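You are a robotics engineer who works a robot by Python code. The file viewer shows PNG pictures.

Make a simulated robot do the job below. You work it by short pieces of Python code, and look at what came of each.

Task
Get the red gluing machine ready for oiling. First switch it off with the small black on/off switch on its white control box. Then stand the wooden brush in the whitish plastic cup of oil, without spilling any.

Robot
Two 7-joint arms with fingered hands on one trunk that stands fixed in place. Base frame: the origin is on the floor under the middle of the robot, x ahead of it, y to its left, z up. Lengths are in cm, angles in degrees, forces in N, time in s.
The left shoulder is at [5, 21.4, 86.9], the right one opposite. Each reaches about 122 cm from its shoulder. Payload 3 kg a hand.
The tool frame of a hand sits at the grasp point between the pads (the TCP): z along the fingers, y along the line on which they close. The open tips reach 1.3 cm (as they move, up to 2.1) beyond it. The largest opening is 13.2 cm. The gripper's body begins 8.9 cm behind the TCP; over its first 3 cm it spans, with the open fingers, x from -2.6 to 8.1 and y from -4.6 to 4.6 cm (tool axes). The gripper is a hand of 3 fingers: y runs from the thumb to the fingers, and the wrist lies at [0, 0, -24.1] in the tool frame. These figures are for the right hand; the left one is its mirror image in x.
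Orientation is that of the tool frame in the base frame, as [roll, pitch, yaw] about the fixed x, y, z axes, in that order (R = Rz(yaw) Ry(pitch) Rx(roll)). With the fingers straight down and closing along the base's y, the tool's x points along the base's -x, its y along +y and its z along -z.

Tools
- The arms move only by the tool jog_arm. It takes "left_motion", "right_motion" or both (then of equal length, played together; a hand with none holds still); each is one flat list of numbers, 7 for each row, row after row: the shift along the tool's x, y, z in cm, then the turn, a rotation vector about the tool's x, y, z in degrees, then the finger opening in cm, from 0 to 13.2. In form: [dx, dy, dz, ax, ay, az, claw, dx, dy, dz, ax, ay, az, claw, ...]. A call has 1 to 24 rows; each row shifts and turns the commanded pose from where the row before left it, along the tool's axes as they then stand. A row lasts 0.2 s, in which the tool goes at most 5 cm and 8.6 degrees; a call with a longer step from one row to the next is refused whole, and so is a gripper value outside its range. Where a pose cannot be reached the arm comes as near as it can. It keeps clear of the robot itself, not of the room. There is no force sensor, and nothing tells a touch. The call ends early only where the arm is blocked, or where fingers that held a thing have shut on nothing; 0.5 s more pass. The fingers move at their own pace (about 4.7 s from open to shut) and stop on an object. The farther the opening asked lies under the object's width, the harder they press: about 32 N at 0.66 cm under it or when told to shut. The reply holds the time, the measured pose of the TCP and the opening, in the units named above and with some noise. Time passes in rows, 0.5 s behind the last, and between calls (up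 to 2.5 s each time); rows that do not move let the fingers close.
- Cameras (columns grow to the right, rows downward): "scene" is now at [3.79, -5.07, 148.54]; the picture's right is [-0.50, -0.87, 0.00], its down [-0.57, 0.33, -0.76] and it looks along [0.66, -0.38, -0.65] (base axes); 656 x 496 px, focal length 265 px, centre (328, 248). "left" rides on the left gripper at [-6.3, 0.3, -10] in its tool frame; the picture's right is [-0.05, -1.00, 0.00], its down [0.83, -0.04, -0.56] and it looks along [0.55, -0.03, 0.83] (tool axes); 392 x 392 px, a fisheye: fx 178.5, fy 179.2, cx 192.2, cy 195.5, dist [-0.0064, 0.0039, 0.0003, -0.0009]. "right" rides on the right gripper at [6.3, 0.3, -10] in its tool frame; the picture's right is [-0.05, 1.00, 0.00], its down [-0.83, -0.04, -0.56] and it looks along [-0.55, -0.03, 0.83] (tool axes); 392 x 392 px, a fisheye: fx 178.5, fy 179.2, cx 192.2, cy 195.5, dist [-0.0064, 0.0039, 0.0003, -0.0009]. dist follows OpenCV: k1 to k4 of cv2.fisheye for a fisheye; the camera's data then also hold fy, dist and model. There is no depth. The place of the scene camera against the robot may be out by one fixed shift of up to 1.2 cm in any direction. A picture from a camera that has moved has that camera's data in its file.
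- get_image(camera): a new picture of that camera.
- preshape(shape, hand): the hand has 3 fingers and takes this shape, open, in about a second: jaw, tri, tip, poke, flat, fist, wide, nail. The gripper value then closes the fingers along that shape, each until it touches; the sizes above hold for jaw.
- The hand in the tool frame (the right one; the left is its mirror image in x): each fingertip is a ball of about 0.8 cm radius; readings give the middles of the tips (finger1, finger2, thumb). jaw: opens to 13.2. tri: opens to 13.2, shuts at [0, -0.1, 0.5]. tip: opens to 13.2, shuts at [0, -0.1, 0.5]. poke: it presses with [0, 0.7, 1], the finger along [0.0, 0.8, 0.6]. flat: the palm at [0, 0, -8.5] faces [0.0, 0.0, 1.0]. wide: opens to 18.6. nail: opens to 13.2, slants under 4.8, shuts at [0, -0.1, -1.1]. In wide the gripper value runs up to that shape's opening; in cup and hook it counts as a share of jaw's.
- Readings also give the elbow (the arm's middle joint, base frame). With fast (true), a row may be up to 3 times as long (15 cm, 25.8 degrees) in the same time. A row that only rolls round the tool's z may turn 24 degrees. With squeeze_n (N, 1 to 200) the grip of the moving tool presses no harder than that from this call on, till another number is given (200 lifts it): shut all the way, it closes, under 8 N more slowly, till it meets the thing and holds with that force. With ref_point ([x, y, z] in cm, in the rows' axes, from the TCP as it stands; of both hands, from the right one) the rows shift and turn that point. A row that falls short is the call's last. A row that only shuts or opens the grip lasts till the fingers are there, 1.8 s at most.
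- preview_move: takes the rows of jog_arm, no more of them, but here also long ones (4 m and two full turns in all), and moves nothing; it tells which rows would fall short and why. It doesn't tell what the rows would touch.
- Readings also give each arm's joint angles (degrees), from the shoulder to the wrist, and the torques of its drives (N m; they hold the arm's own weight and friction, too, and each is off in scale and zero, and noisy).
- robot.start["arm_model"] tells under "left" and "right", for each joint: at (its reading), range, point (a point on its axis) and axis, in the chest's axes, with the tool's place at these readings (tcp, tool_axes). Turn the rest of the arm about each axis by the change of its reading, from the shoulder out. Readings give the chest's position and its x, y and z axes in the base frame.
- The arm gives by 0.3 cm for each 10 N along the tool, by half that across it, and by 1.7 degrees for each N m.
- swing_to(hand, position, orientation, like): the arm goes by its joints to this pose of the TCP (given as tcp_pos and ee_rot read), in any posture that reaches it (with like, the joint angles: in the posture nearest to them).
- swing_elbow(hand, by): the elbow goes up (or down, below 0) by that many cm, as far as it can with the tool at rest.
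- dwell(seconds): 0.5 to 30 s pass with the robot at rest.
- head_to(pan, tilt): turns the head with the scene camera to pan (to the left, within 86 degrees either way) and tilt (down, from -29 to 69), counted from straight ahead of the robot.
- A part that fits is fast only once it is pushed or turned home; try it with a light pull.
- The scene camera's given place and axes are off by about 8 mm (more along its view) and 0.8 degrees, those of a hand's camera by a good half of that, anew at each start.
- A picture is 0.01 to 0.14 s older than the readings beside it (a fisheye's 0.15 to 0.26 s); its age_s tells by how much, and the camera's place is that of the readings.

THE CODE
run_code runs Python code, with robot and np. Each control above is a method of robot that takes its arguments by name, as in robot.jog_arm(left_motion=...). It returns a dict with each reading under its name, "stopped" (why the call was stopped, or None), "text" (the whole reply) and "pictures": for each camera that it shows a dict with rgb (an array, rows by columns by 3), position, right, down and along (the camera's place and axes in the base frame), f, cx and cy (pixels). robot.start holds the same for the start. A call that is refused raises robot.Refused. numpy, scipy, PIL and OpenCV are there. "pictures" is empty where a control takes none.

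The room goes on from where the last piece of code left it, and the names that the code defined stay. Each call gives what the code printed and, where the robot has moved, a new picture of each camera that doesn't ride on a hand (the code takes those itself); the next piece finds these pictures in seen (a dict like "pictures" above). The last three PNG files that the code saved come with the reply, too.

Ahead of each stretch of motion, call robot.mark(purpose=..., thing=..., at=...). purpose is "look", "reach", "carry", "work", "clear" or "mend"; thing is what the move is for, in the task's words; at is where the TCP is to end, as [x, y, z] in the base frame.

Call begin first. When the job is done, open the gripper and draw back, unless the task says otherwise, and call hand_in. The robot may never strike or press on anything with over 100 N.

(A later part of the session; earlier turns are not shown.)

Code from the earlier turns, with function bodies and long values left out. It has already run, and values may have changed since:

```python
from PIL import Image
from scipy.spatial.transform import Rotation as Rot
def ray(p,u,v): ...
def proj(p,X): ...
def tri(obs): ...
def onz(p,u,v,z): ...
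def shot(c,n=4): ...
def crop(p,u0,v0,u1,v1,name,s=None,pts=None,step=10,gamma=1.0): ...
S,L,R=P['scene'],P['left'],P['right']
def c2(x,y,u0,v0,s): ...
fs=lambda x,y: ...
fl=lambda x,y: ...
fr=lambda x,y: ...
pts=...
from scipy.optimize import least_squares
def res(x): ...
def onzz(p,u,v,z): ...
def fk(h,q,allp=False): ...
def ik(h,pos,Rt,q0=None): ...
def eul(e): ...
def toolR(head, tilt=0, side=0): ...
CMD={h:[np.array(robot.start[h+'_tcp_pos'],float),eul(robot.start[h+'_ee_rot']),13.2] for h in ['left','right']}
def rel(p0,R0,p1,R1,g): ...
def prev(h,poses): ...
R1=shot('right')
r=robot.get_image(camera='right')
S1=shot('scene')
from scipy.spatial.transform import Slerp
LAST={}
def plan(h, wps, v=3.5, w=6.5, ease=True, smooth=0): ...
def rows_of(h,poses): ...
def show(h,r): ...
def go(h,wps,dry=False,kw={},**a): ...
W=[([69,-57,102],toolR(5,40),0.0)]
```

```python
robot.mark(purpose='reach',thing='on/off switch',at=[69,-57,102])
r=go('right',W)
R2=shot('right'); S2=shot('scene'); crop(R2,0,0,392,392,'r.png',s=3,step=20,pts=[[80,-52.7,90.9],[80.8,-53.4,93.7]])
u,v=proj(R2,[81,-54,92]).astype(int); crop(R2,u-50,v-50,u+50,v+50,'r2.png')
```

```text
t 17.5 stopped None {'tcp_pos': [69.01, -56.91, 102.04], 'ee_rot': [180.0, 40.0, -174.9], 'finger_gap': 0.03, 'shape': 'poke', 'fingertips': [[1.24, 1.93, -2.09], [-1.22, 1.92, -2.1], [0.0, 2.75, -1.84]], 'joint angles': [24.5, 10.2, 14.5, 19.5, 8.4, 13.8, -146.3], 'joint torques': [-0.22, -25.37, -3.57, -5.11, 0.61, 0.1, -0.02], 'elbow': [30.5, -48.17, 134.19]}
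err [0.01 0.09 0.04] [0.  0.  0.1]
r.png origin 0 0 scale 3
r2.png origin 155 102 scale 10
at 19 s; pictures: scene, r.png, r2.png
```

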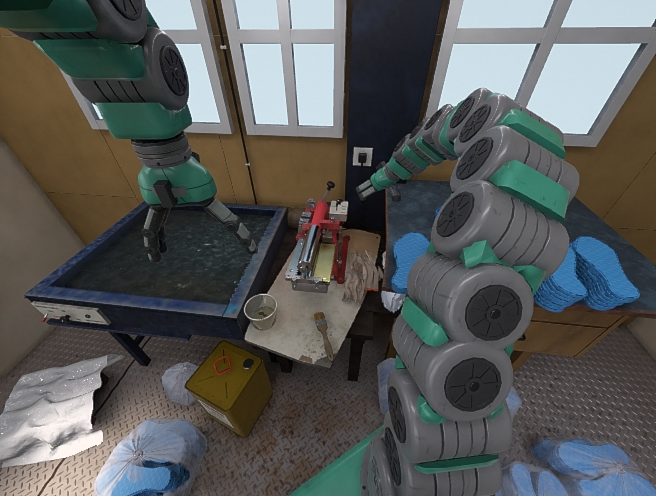

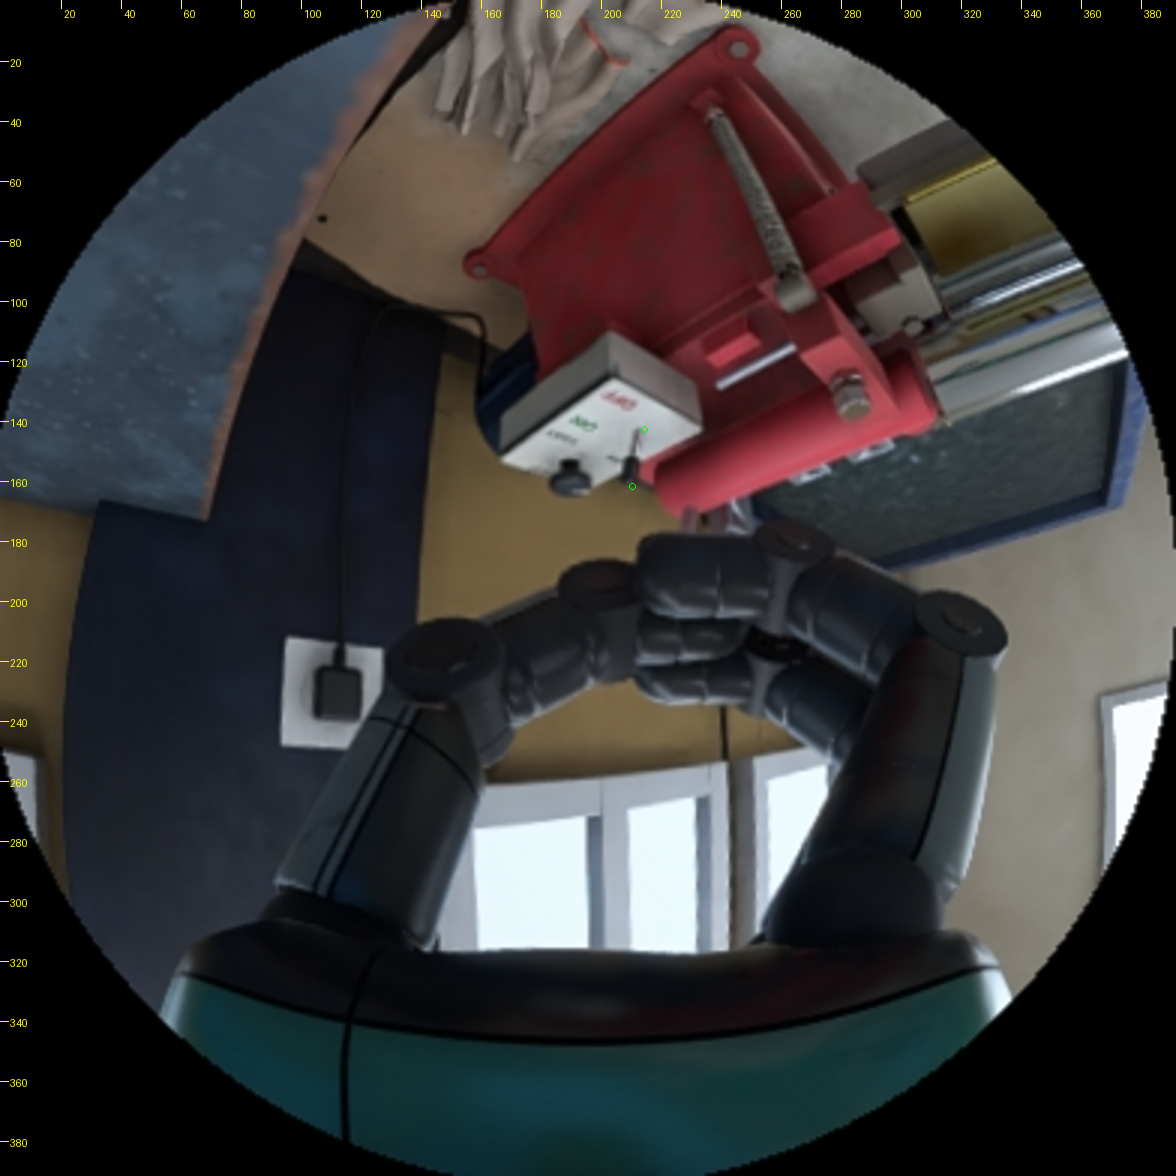

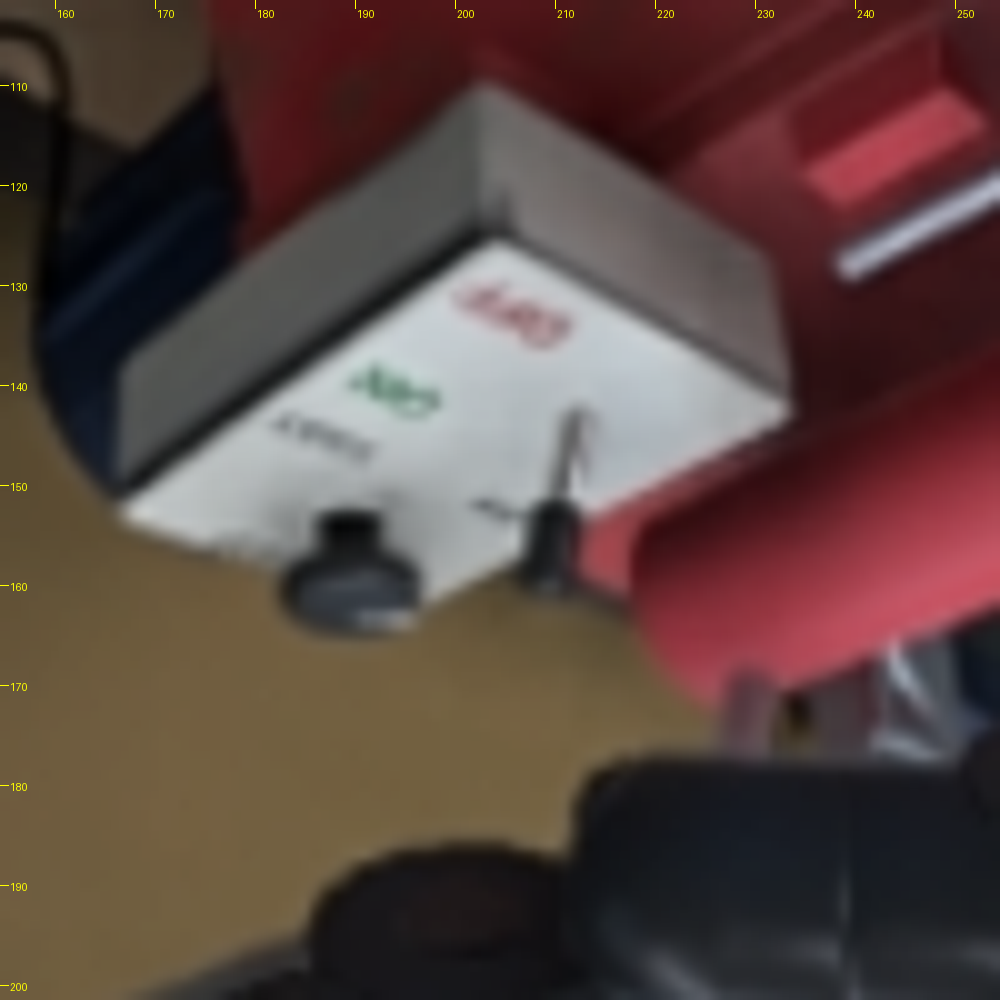

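```python
robot.mark(purpose='reach',thing='on/off switch',at=[81,-53,94])
r=robot.preshape(shape='jaw',hand='right'); show('right',r); CMD['right'][2]=13.2
R3=shot('right'); S3=shot('scene'); crop(R3,0,0,392,392,'r.png',s=3,step=20)
crop(R3,165,115,265,215,'r2.png')
crop(S3,310,160,410,230,'s.png',gamma=.7)
```

```text
t 19.7 stopped None {'tcp_pos': [68.99, -56.96, 102.07], 'ee_rot': [179.8, 40.0, -175.0], 'finger_gap': 13.18, 'shape': 'jaw', 'fingertips': [[1.16, 7.34, 0.55], [-1.23, 7.37, 0.53], [-0.03, -7.33, 0.6]], 'joint angles': [24.6, 10.2, 14.5, 19.5, 8.4, 13.7, -146.3], 'joint torques': [-0.68, -25.77, -3.84, -4.4, 0.67, -0.27, 0.03], 'elbow': [30.5, -48.17, 134.19]}
r.png origin 0 0 scale 3
r2.png origin 165 115 scale 10
s.png origin 310 160 scale 10
at 21 s; pictures: scene, r.png, r2.png, s.png
```

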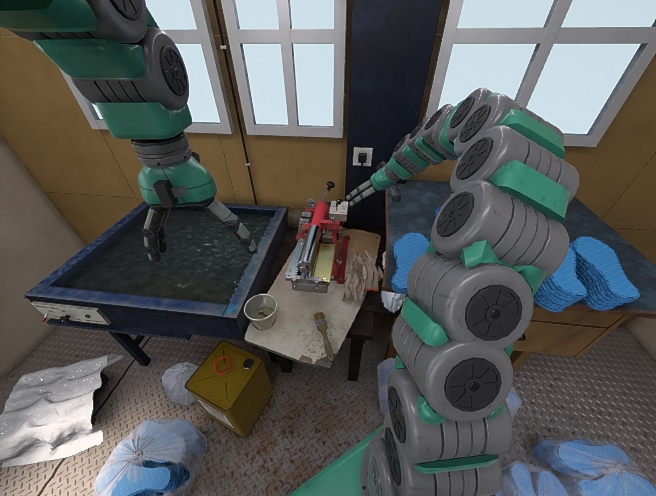

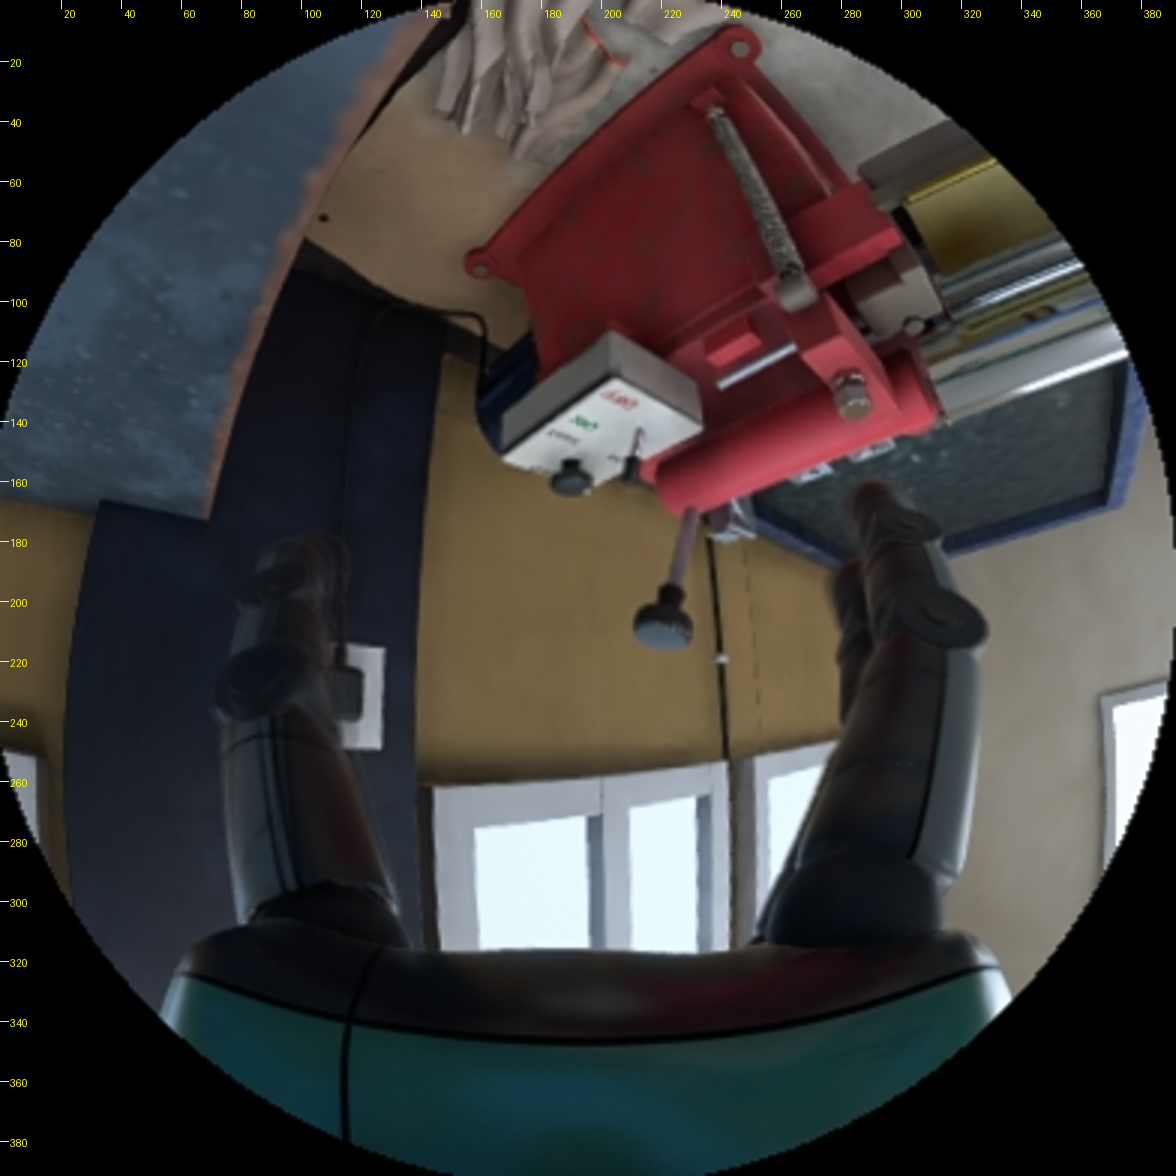

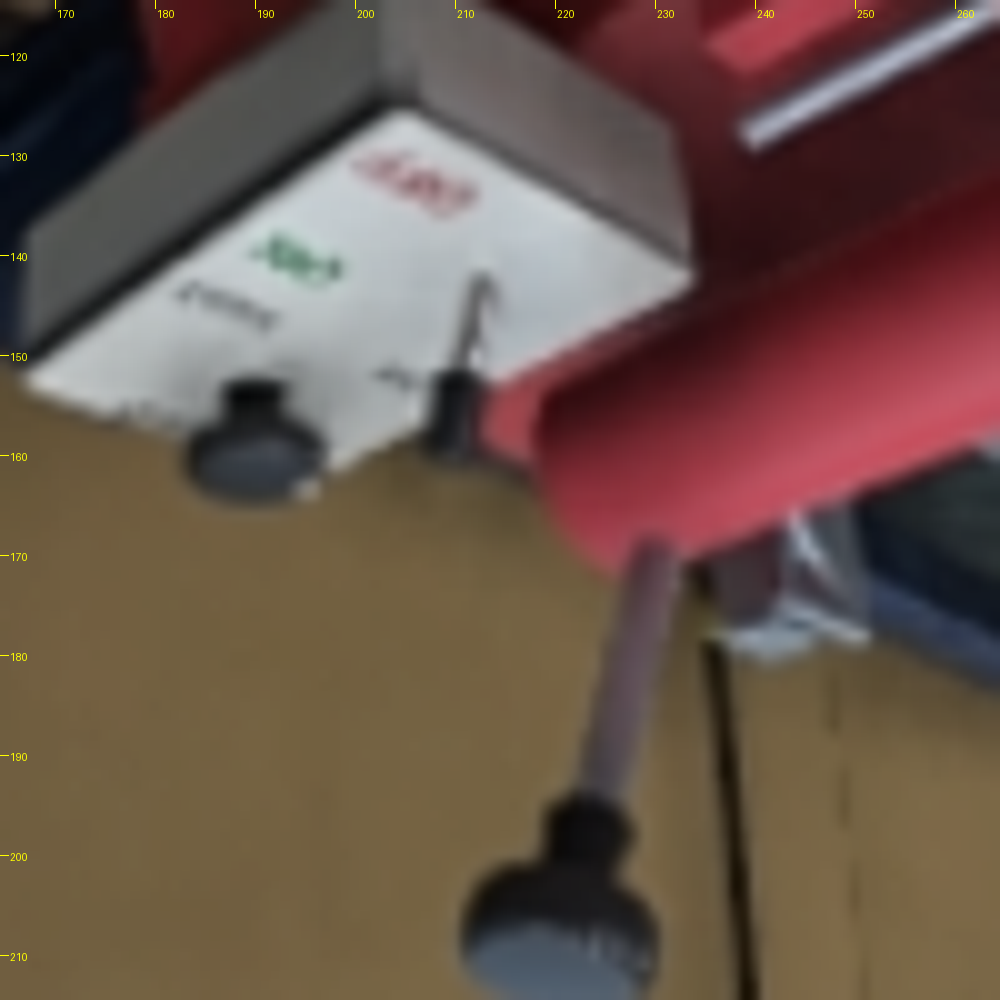

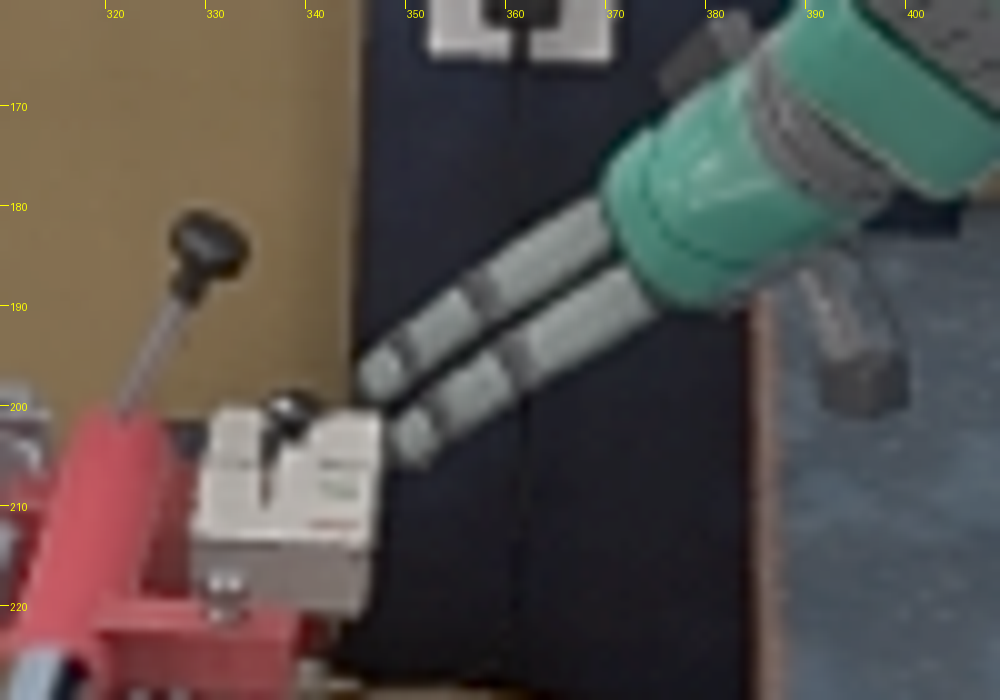

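```python
R3=shot('right',6)
TIPS=np.array([[1.2,7.4,.5],[-1.2,7.4,.5],[0,-7.5,.4]])
def tipsW(pos,rot): return [np.array(pos)+eul(rot)@t for t in TIPS]
st=robot.start
tr0=tipsW(st['right_tcp_pos'],st['right_ee_rot']); tl0=tipsW(st['left_tcp_pos'],st['left_ee_rot']); tr3=tipsW([69,-56.95,102.05],[180,40,-175])
def ball(p,c,r=0.8,n=16):
    d=c-p['position']; D=np.linalg.norm(d); d/=D; a=np.cross(d,[0.1,0.2,1]); a/=np.linalg.norm(a); b=np.cross(d,a)
    return [c+r*(a*np.cos(t)+b*np.sin(t)) for t in np.linspace(0,2*np.pi,n,endpoint=False)]
crop(R,60,140,330,240,'r.png',s=5,pts=sum([ball(R,t) for t in tr0],[]),gamma=.6)
crop(L,50,140,330,240,'l.png',s=5,pts=sum([ball(L,t) for t in tl0],[]),gamma=.6)
crop(S,135,225,275,275,'a.png',s=8,pts=tl0,gamma=.6); crop(S,360,185,400,225,'b.png',s=12,pts=tr0,gamma=.6); crop(S3,335,180,375,220,'c.png',s=12,pts=tr3,gamma=.6)
im=Image.new('RGB',(1120,880)); im.paste(Image.open('a.png'),(0,0)); im.paste(Image.open('b.png'),(0,400)); im.paste(Image.open('c.png'),(500,400)); 
import os
for f in 'abc': os.remove(f+'.png')
im.save('s.png')
print('tall knob',tri([(S,330.5,184),(R3,220,208)]),'base',tri([(S,321.7,201),(R3,230,168.5)]))
```

```text
r.png origin 60 140 scale 5
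l.png origin 50 140 scale 5
a.png origin 135 225 scale 8
b.png origin 360 185 scale 12
c.png origin 335 180 scale 12
tall knob (array([ 83.75, -52.14, 100.36]), [0.41, 0.41]) base (array([ 85.55, -49.26,  92.92]), [0.3, 0.3])
at 23 s; pictures: r.png, l.png, s.png
```

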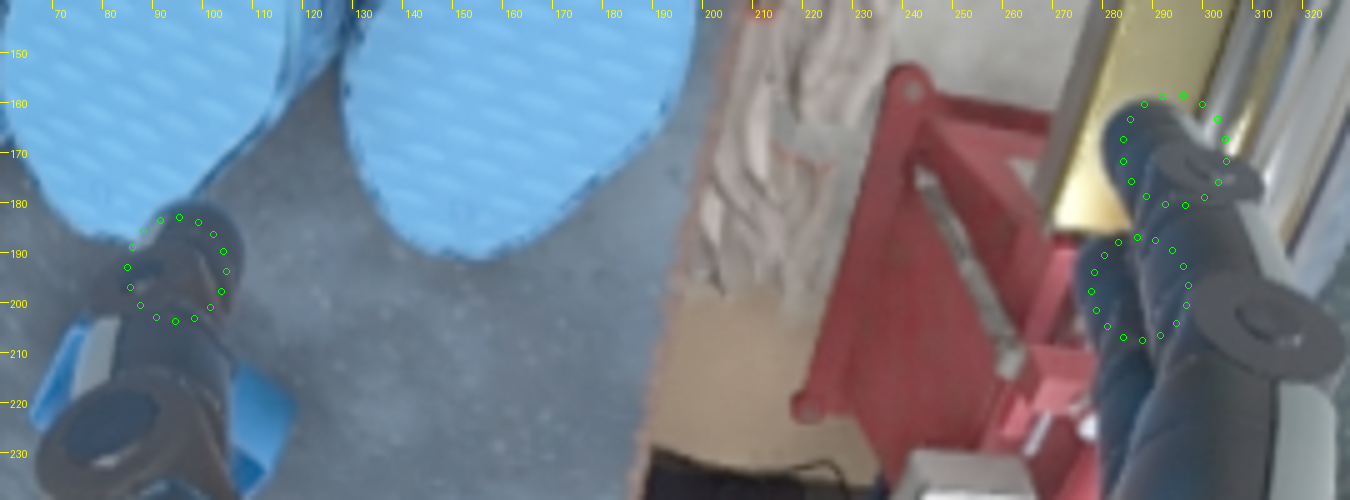

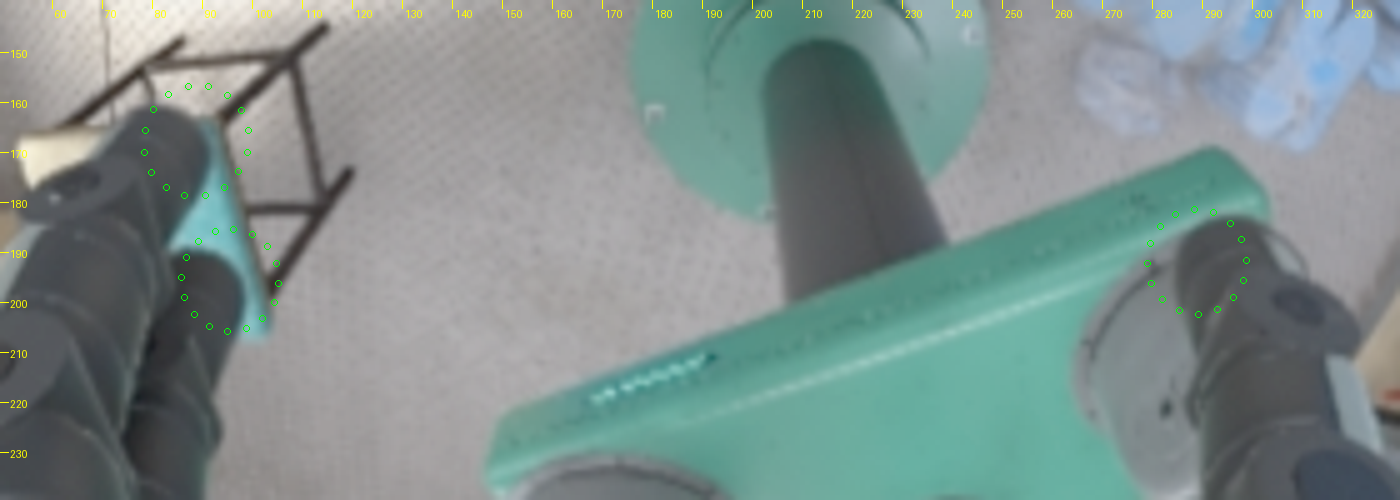

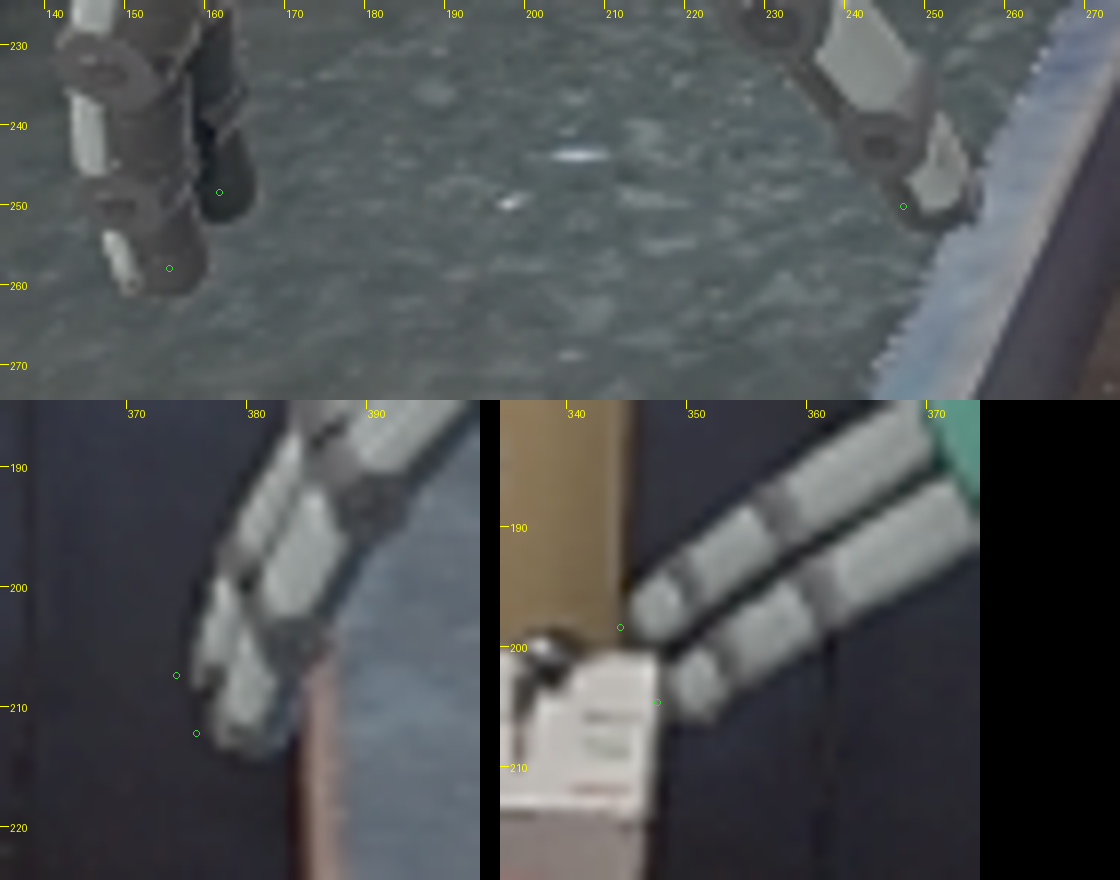

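```python
for p in (S,S1,S2,S3): p['cam']='s'
L['cam']='l'
for p in (R,R1,R2,R3): p['cam']='r'
def adj(p,x):
    B=np.array([p['right'],p['down'],p['along']]).T
    q=dict(p); q['position']=p['position']+B@x[:3]; B2=B@Rot.from_rotvec(x[3:6],degrees=True).as_matrix()
    q['right'],q['down'],q['along']=B2.T; return q
known=[(R,98.3,189.7,tr0[2],1.5),(R,290,170,tr0[0],1.5),(R,284,196,tr0[1],1.5),
(L,81,171.5,tl0[1],1.5),(L,88.3,199.7,tl0[0],1.5),(L,294.5,193,tl0[2],1.5),
(S,154.7,256,tl0[0],1),(S,161.5,247.3,tl0[1],1),(S,251,248,tl0[2],1),(S,380,211,tr0[0],1),(S,378,206.3,tr0[1],1),(S3,351,203.7,tr3[0],.7),(S3,347.6,197.4,tr3[1],.7)]
OB=dict(pts)
OB.update({'nl':[(S,328.7,212.5),(R,266.5,239.3),(R3,233.7,142.2)],'nr':[(S,346,213.5),(R,244.3,238),(R3,204.3,125.2)],'fr':[(S,347.5,201),(R,234,260),(R3,166.5,152.7)],
'tb':[(S,336,210),(R,255.3,244.5),(R3,212.8,142.4)],'tcap':[(S,336.4,204),(R,256,252.5),(R3,209.8,156.3)],'knob':[(S,338.8,201),(R,247.7,259.3),(R3,189.8,160.2)],
'tall':[(S,330.5,184),(R3,220.2,208)],'bolt':[(S,332,218),(R3,284,133)],
'foot1':[(S,340,278.5),(R,241.7,157.6),(R3,245.8,15.8)],'foot2':[(S,346.5,237),(R,221.2,221.5),(R3,159.5,89.5)],
'off':[(S,342.8,211.9),(R,248,241),(R3,205.8,132.7)],'on':[(S,343.3,208.4),(R,245,247.5),(R3,193.9,140.5)],'hole2':[(S,376.7,237),(R3,107,72.3)]})
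CAL={}
def BA():
    names=list(OB); X0=np.concatenate([tri(OB[n])[0] for n in names])
    sig={'s':[.9,.9,1.2,.6,.6,.6],'l':[.35,.35,.5,.4,.4,.4],'r':[.35,.35,.5,.4,.4,.4]}
    def f(x):
        c={k:x[6*i:6*i+6] for i,k in enumerate('slr')}; out=[c[k]/sig[k] for k in 'slr']; cache={}
        def A(p):
            if id(p) not in cache: cache[id(p)]=adj(p,c[p['cam']])
            return cache[id(p)]
        for p,u,v,X,s in known: out.append((proj(A(p),X)-[u,v])/s)
        for i,n in enumerate(names):
            for p,u,v in OB[n]: out.append((proj(A(p),x[18+3*i:21+3*i])-[u,v])/.6)
        return np.concatenate(out)
    s=least_squares(f,np.r_[np.zeros(18),X0],loss='soft_l1')
    for i,k in enumerate('slr'): CAL[k]=s.x[6*i:6*i+6]; print(k,CAL[k].round(2))
    PT={}
    for i,n in enumerate(names):
        X=s.x[18+3*i:21+3*i]; PT[n]=X; print(n,X.round(2),[round(float(np.linalg.norm(proj(C(p),X)-[u,v])),1) for p,u,v in OB[n]])
    print('known',[(proj(C(p),X)-[u,v]).round(1).tolist() for p,u,v,X,s in known]); return PT
def C(p): return adj(p,CAL[p['cam']])
PT=BA()
```

```text
s [-0.81  0.59  1.54  0.3  -0.1   0.17]
l [ 0.07 -0.33  0.92 -0.53 -0.04  0.44]
r [ 0.05  0.17 -0.53 -0.13 -0.12 -0.67]
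ferrule [ 53.32 -29.24  66.58] [0.1, 0.3, 0.3]
bristle end [ 57.4  -30.45  66.26] [0.2, 0.2, 0.2]
hole [ 40.75 -25.8   66.62] [0.1, 0.2, 0.2]
end [ 39.27 -25.36  66.61] [0.2, 0.2, 0.3]
tape1 [ 46.04 -18.49  65.75] [0.3, 0.2, 0.3]
tape2 [ 43.5  -20.64  65.8 ] [0.0, 0.1, 0.1]
cornerL [60.86 -3.94 65.46] [0.1, 0.1]
oilspot [ 67.5  -12.32  66.43] [0.1, 0.1]
nl [ 81.56 -49.14  89.7 ] [0.3, 0.2, 0.3]
nr [ 77.29 -54.55  89.77] [0.5, 0.1, 0.2]
fr [ 85.45 -60.52  89.63] [0.0, 0.2, 0.1]
tb [ 81.83 -52.64  89.71] [0.0, 0.1, 0.1]
tcap [ 82.52 -53.19  91.96] [0.0, 0.0, 0.0]
knob [ 85.61 -56.32  91.07] [0.6, 0.3, 0.2]
tall [ 84.6  -51.66 100.04] [0.2, 0.1]
bolt [ 72.65 -45.35  93.57] [0.3, 0.1]
foot1 [ 66.91 -45.91  67.12] [0.0, 0.2, 0.1]
foot2 [ 90.19 -64.08  65.89] [0.4, 0.6, 0.7]
off [ 79.11 -54.11  89.75] [0.2, 0.2, 0.1]
on [ 81.4  -55.76  89.69] [0.1, 0.3, 0.1]
hole2 [ 82.47 -77.26  65.73] [0.2, 0.1]
known [[-0.2, 0.2], [0.8, -0.9], [0.2, -0.1], [-0.4, -1.3], [0.6, -0.3], [-0.1, 1.0], [0.5, 0.6], [0.1, -0.3], [-1.0, 0.5], [0.4, -0.6], [0.6, -0.8], [-0.3, -0.2], [-0.1, -0.2]]
at 23 s; pictures: none, as the robot has not moved
```

```python
ax=np.array([np.cos(np.radians(-36.2)),np.sin(np.radians(-36.2)),0]); lat=np.array([-ax[1],ax[0],0]); Z=np.array([0,0,1.])
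G=4.0; TH=np.array([0,-(G/2+.9),.4])
def tcp_for(Rt,al,la,z): 
    X=PT['tb']+ax*al+lat*la; X[2]=z; return X-Rt@TH
for hd,tl in [(20,40),(30,40),(30,45),(40,45),(50,45)]:
    Rt=toolR(hd,tl); print(hd,tl,tcp_for(Rt,2.8,0.3,92.1).round(1),ik('right',tcp_for(Rt,2.8,0.3,92.1),Rt,r['right_joint angles']))
    prev('right',[(tcp_for(Rt,2.8,.3,92.1)-Rt[:,2]*4,Rt),(tcp_for(Rt,2.8,.3,92.1),Rt),(tcp_for(Rt,.4,.3,92.1),Rt)])
print('right table corner',tri([(C(S),382,288),(C(R),230,66)]),tri([(C(R3),69,173),(C(R),178,286)]))
```

```text
20 40 [ 83.  -51.4  92.4] (array([  30.8,   24.1,    2.1,   -0.6,   30.5,   28.1, -140.7]), 1.24)
every row is in reach
right fingertips at the last pose, as now bent (base frame): [[78.0, -43.3, 91.2], [79.7, -42.6, 92.7], [83.9, -57.0, 92.0]]
30 40 [ 82.6 -51.7  92.4] (array([  32.2,   24.1,    2.5,   -0.4,   34.3,   29.4, -150.7]), 2.84)
every row is in reach
right fingertips at the last pose, as now bent (base frame): [[76.4, -44.1, 91.2], [78.0, -43.2, 92.7], [84.6, -56.6, 92.0]]
30 45 [ 82.6 -51.7  92.4] (array([  33.3,   24.5,    2.9,   -0.2,   39.3,   28.6, -153.5]), 2.32)
every row is in reach
right fingertips at the last pose, as now bent (base frame): [[76.5, -44.1, 91.1], [77.9, -43.2, 92.8], [84.6, -56.6, 92.0]]
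40 45 [ 82.2 -52.   92.4] (array([  34.3,   24.5,    3.2,    0. ,   41.9,   30.1, -162.2]), 4.38)
every row is in reach
right fingertips at the last pose, as now bent (base frame): [[75.1, -45.2, 91.1], [76.4, -44.2, 92.8], [85.2, -56.2, 92.0]]
50 45 [ 81.9 -52.4  92.4] (array([  35.1,   24.4,    3.4,    0.2,   43.2,   31.6, -170.2]), 6.6)
every row is in reach
right fingertips at the last pose, as now bent (base frame): [[73.9, -46.6, 91.1], [75.0, -45.3, 92.8], [85.8, -55.6, 92.0]]
right table corner (array([ 39.7 , -42.03,  90.66]), [0.02, 0.02]) (array([ 87.32, -81.95,  92.03]), [0.09, 0.09])
at 26 s; pictures: scene
```

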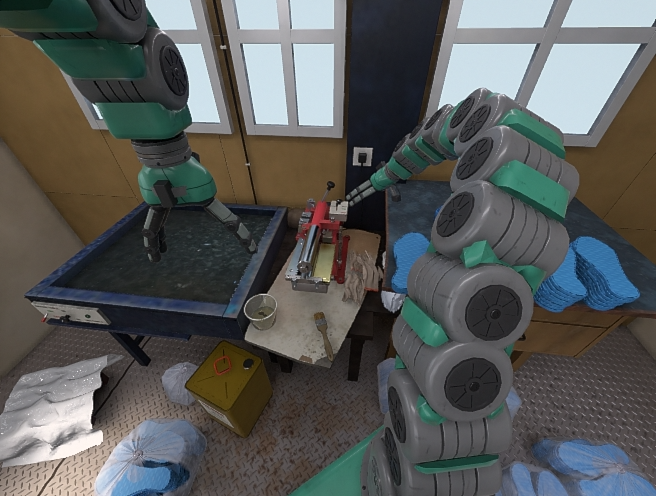

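```python
RS=toolR(38,40); TH=np.array([0,-2.9,1.0])
pre=tcp_for(RS,2.8,.3,92.1)-RS[:,2]*3.5
robot.mark(purpose='reach',thing='on/off switch',at=pre.round(1).tolist())
r=go('right',[(pre,RS,4.0)],v=1.4,w=3.2)
def shotc(c,n=4):
    for i in range(2): robot.get_image(camera=c)
    p=shot(c,n); p['cam']=c[0]; return p
R4=shotc('right'); crop(C(R4),0,0,392,392,'r.png',s=3,step=20,pts=[PT[k] for k in ['tb','tcap','knob','nl','nr','fr','tall']])
u,v=proj(C(R4),PT['tcap']).astype(int); crop(C(R4),u-80,v-70,u+70,v+55,'r2.png',s=8,pts=[PT[k] for k in ['tb','tcap','knob','nl','nr','fr','tall']])
```

```text
t 29.9 stopped None {'tcp_pos': [80.05, -53.55, 95.59], 'ee_rot': [179.8, 39.9, -142.0], 'finger_gap': 3.94, 'shape': 'jaw', 'fingertips': [[1.23, 2.77, 0.57], [-1.17, 2.8, 0.46], [0.07, -2.91, 0.37]], 'joint angles': [6.1, 23.6, 21.1, 1.4, 27.1, 31.5, -171.8], 'joint torques': [-1.08, -30.59, -3.12, -4.25, 1.4, -0.15, 0.04], 'elbow': [46.15, -49.17, 118.61]}
err [-0.15  0.    0.04] [0.1 0.2 0.1]
r.png origin 0 0 scale 3
r2.png origin 98 87 scale 8
at 31 s; pictures: scene, r.png, r2.png
```

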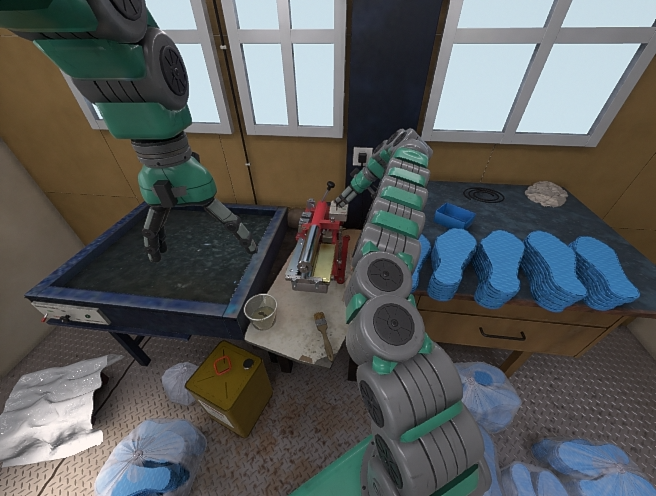

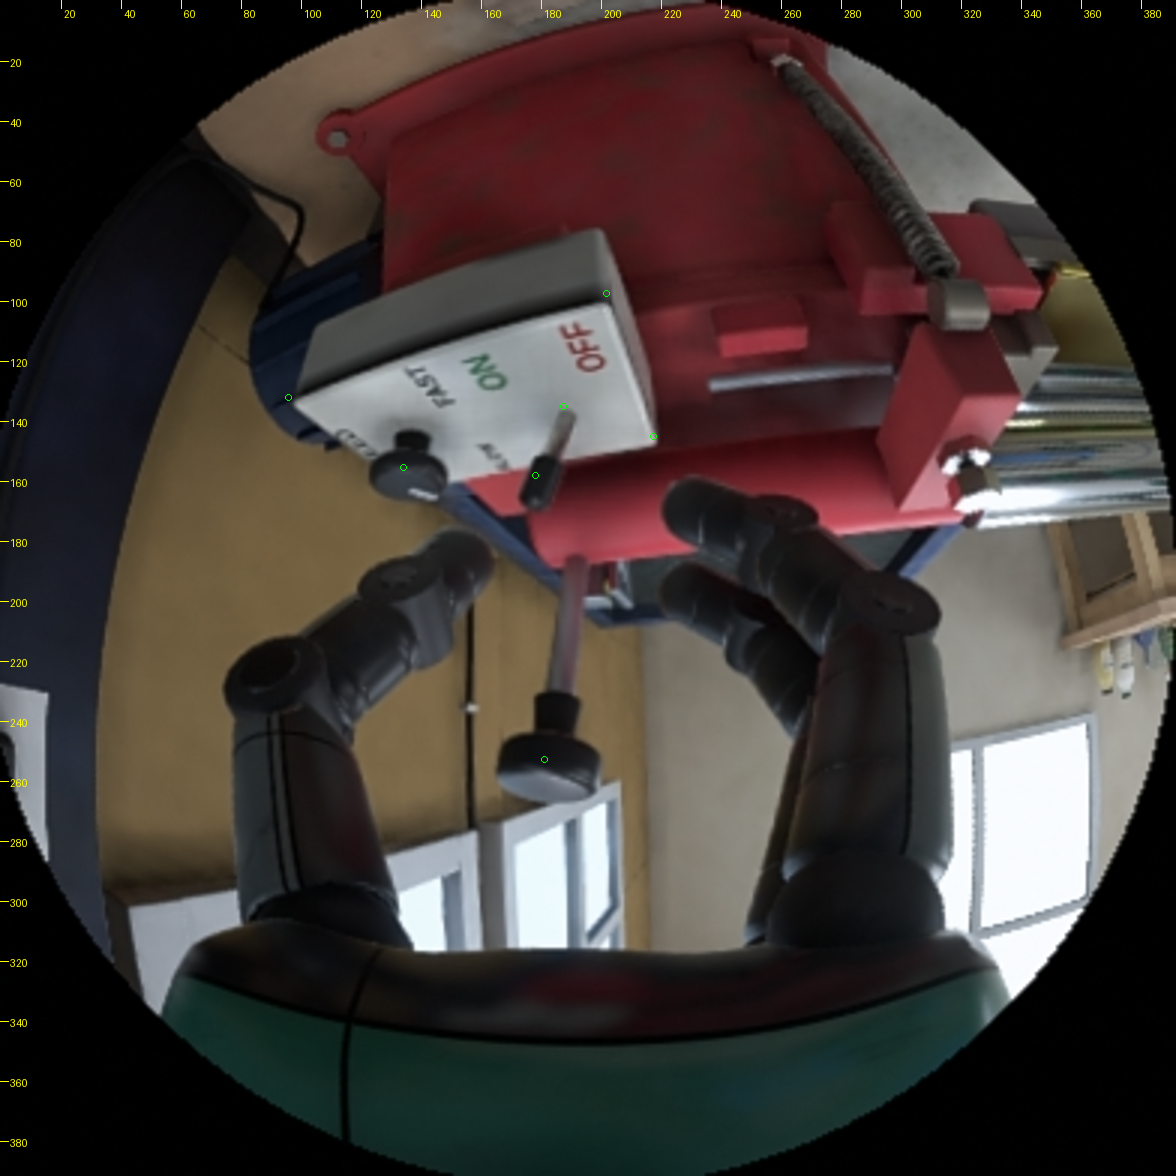

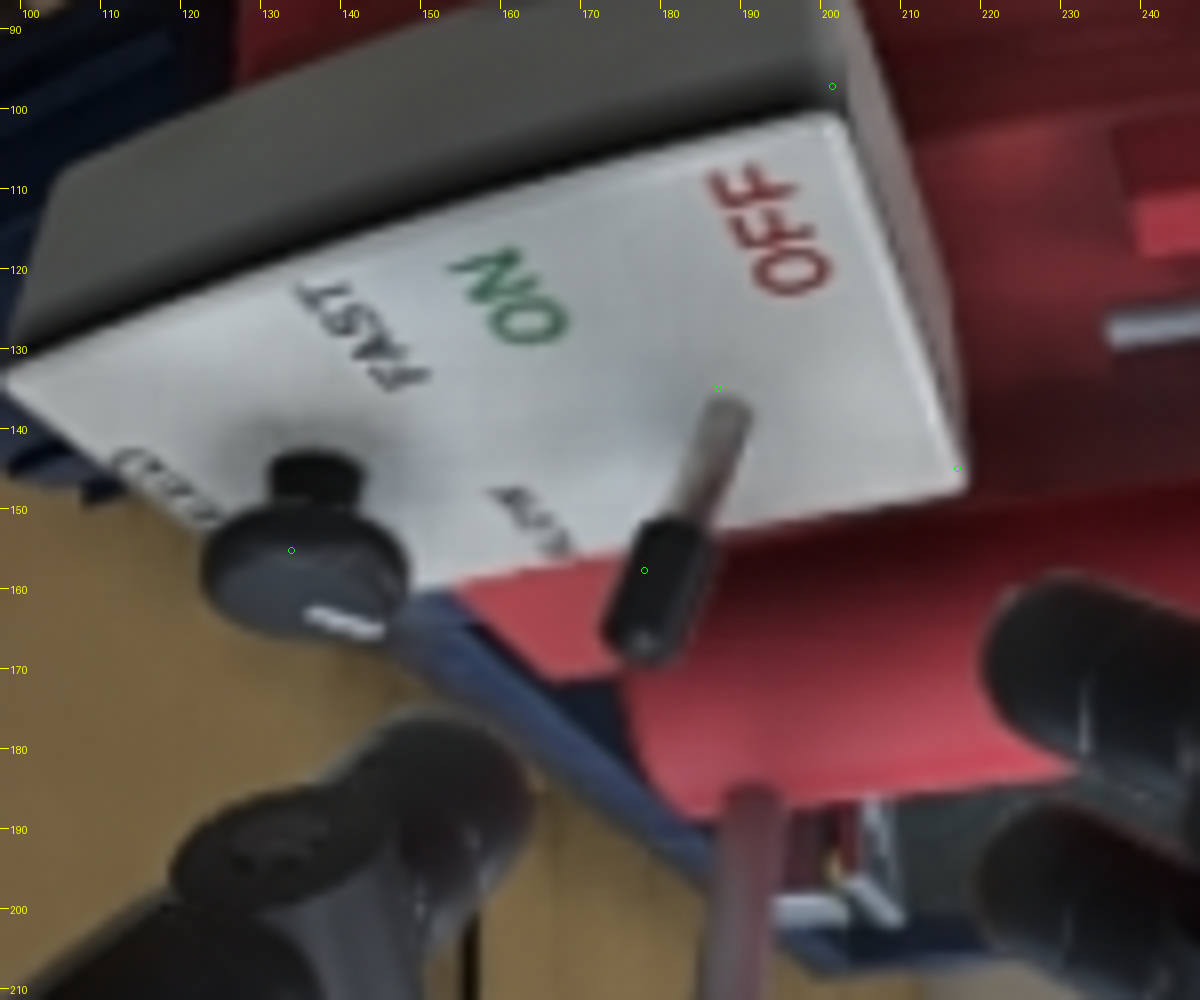

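```python
for k,uv in {'tb':(188.6,137.6),'tcap':(179.7,160.3),'nl':(218,147.3),'nr':(201.8,100.5),'fr':(98,133.5),'knob':(135.6,158.5),'tall':(182.5,255),'off':(194,115.3),'on':(161.5,123.5),'foot2':(112.5,45.5)}.items(): OB[k].append((R4,*uv))
OB['ttop']=[(R4,178,166.7),(R3,209.4,159.8),(S,336.5,202.7)]
OB['knobtop']=[(R4,135.7,160),(R3,189.8,161.3),(R,247.7,259.7)]
PT=BA()
for k in ['tcap','ttop','knob','knobtop','tall']: d=PT[k]-PT['tb']; print(k,round(d@ax,2),round(d@lat,2),PT[k][2].round(2))
TH=np.array([0,-2.87,.43])
```

```text
s [-0.86  0.89  1.69  0.55 -0.12  0.47]
l [ 0.11 -0.3   0.92 -0.31 -0.18  0.33]
r [ 0.1   0.09 -0.46 -0.31  0.11 -0.51]
ferrule [ 53.56 -29.11  66.75] [0.2, 0.3, 0.2]
bristle end [ 57.63 -30.32  66.45] [0.2, 0.2, 0.1]
hole [ 41.03 -25.66  66.72] [0.1, 0.2, 0.2]
end [ 39.55 -25.22  66.7 ] [0.2, 0.2, 0.4]
tape1 [ 46.31 -18.38  65.92] [0.4, 0.2, 0.3]
tape2 [ 43.78 -20.52  65.94] [0.1, 0.1, 0.1]
cornerL [61.05 -3.9  65.84] [0.1, 0.1]
oilspot [ 67.68 -12.26  66.76] [0.0, 0.0]
nl [ 81.43 -49.02  89.98] [0.2, 0.4, 0.9, 0.1]
nr [ 77.32 -54.38  89.98] [0.4, 0.1, 1.1, 0.3]
fr [ 84.73 -60.14  90.14] [0.4, 0.8, 0.6, 0.2]
tb [ 81.62 -52.5   90.04] [0.0, 0.3, 0.8, 0.2]
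tcap [ 82.25 -53.05  92.26] [0.1, 0.3, 0.6, 0.1]
knob [ 85.16 -56.11  91.51] [0.6, 0.4, 0.7, 0.3]
tall [ 84.31 -51.58 100.19] [0.5, 0.4, 0.1]
bolt [ 72.59 -45.29  93.67] [0.5, 0.1]
foot1 [ 67.   -45.75  67.42] [0.0, 0.1, 0.0]
foot2 [ 89.41 -63.43  67.11] [0.6, 0.4, 0.8, 0.5]
off [ 78.84 -53.95  90.1 ] [0.2, 0.4, 0.7, 0.2]
on [ 81.03 -55.56  90.09] [0.0, 0.5, 0.7, 0.2]
hole2 [ 82.12 -76.57  66.49] [0.1, 0.0]
ttop [ 82.35 -53.15  92.84] [0.3, 0.6, 0.1]
knobtop [ 84.87 -56.16  91.84] [0.1, 0.5, 0.2]
known [[-1.9, 0.9], [0.1, -0.9], [-0.5, 0.0], [-0.3, -1.4], [0.6, -0.4], [0.0, 1.3], [0.3, 0.9], [-0.0, -0.1], [-0.8, 0.2], [0.6, -0.9], [0.8, -1.1], [-0.2, -0.1], [-0.1, -0.1]]
tcap 0.83 -0.07 92.26
ttop 0.97 -0.1 92.84
knob 4.99 -0.82 91.51
knobtop 4.78 -1.04 91.84
tall 1.63 2.33 100.19
at 31 s; pictures: none, as the robot has not moved
```

```python
A=tcp_for(RS,2.6,.1,92.45); B=tcp_for(RS,.5,.05,92.4)
txt=robot.preview_move(right_motion=rows_of('right',[(A,RS,4.),(B,RS,4.)]))['text']; print(txt)
assert txt.startswith('every row')
robot.mark(purpose='reach',thing='on/off switch',at=A.round(1).tolist())
r=go('right',[(A,RS,4.0)],v=1.2)
R5=shotc('right',2); crop(C(R5),110,110,290,250,'r1.png',s=6,pts=[PT[k] for k in ['tb','tcap','knob']],gamma=.7)
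assert np.linalg.norm(np.array(r['right_tcp_pos'])-A)<.35
robot.mark(purpose='work',thing='on/off switch',at=B.round(1).tolist())
r=go('right',[(B,RS,4.0)],v=.5)
R6=shotc('right',3); crop(C(R6),80,110,260,250,'r2.png',s=6,pts=[PT[k] for k in ['tb','tcap','knob']]+[PT['tcap']-ax*1.66],gamma=.7)
```

```text
every row is in reach
right fingertips at the last pose, as now bent (base frame): [[77.8, -48.8, 91.5], [79.3, -47.7, 93.0], [82.0, -52.8, 92.3]]
t 35.0 stopped None {'tcp_pos': [81.65, -51.84, 92.82], 'ee_rot': [179.8, 39.9, -142.3], 'finger_gap': 3.95, 'shape': 'jaw', 'fingertips': [[1.23, 2.77, 0.57], [-1.17, 2.8, 0.46], [0.07, -2.91, 0.37]], 'joint angles': [3.7, 24.3, 21.7, 1.7, 28.1, 30.4, -172.3], 'joint torques': [-1.26, -29.48, -2.54, -4.46, 1.18, 0.05, -0.02], 'elbow': [47.46, -47.99, 116.96]}
err [-0.14  0.02  0.04] [ 0.1  0.2 -0.2]
r1.png origin 110 110 scale 6
t 37.4 stopped None {'tcp_pos': [80.02, -50.73, 92.76], 'ee_rot': [179.9, 40.1, -142.0], 'finger_gap': 4.13, 'shape': 'jaw', 'fingertips': [[1.23, 2.77, 0.57], [-1.17, 2.8, 0.46], [-0.03, -2.98, 0.37]], 'joint angles': [-8.7, 25.8, 29.6, -1.4, 29.5, 33.2, -172.3], 'joint torques': [-0.17, -22.81, -2.65, -3.18, 1.07, 0.48, 0.06], 'elbow': [47.08, -45.16, 114.57]}
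err [-0.05 -0.07  0.03] [ 0.1 -0.   0.1]
r2.png origin 80 110 scale 6
at 37 s; pictures: scene, r1.png, r2.png
```

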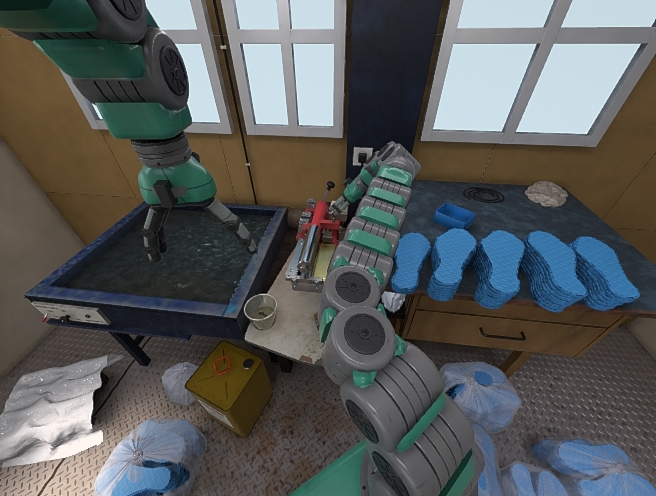

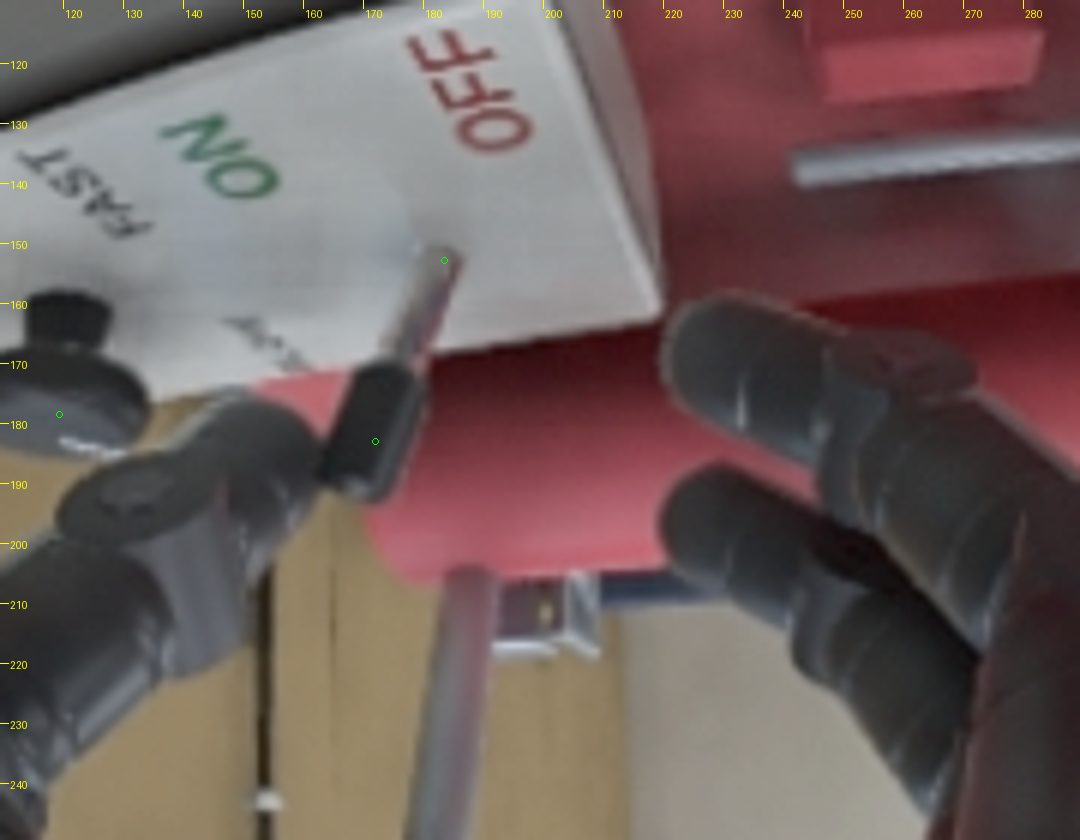

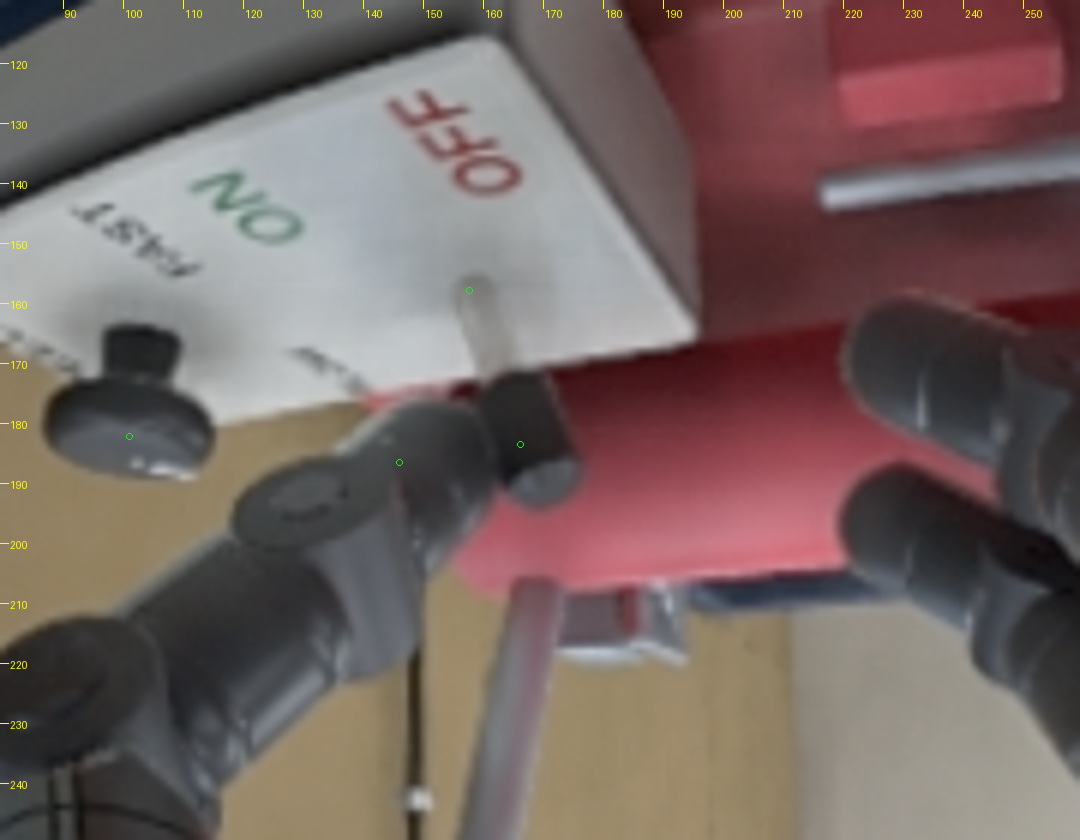

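```python
W=[(B+ax*.6-RS[:,2]*4,toolR(33,40),4.0),([68,-50,104],toolR(5,28),4.0)]
robot.mark(purpose='clear',thing='on/off switch',at=[68,-50,104])
r=go('right',W,v=3,smooth=.6)
R7=shotc('right'); S7=shotc('scene')
u,v=proj(C(R7),PT['tcap']).astype(int); crop(C(R7),u-50,v-50,u+50,v+30,'r2.png',s=8,pts=[PT['tcap'],PT['tcap']-ax*1.66])
crop(S7,205,220,345,350,'s.png',s=8,gamma=.7)
crop(L,130,0,310,90,'l.png',s=7,gamma=.8)
```

```text
t 40.8 stopped None {'tcp_pos': [67.92, -50.07, 103.79], 'ee_rot': [-179.8, 28.0, -174.8], 'finger_gap': 3.91, 'shape': 'jaw', 'fingertips': [[1.23, 2.77, 0.57], [-1.17, 2.8, 0.46], [-0.03, -2.87, 0.3]], 'joint angles': [-8.8, 6.3, 29.4, 14.7, -42.5, 21.0, -115.5], 'joint torques': [-0.88, -19.53, -11.1, -3.75, 0.43, -0.34, 0.05], 'elbow': [30.73, -44.31, 133.71]}
err [-0.08 -0.07 -0.21] [-0.2 -0.   0.1]
r2.png origin 118 121 scale 8
s.png origin 205 220 scale 8
l.png origin 130 0 scale 7
at 41 s; pictures: scene, r2.png, s.png, l.png
```

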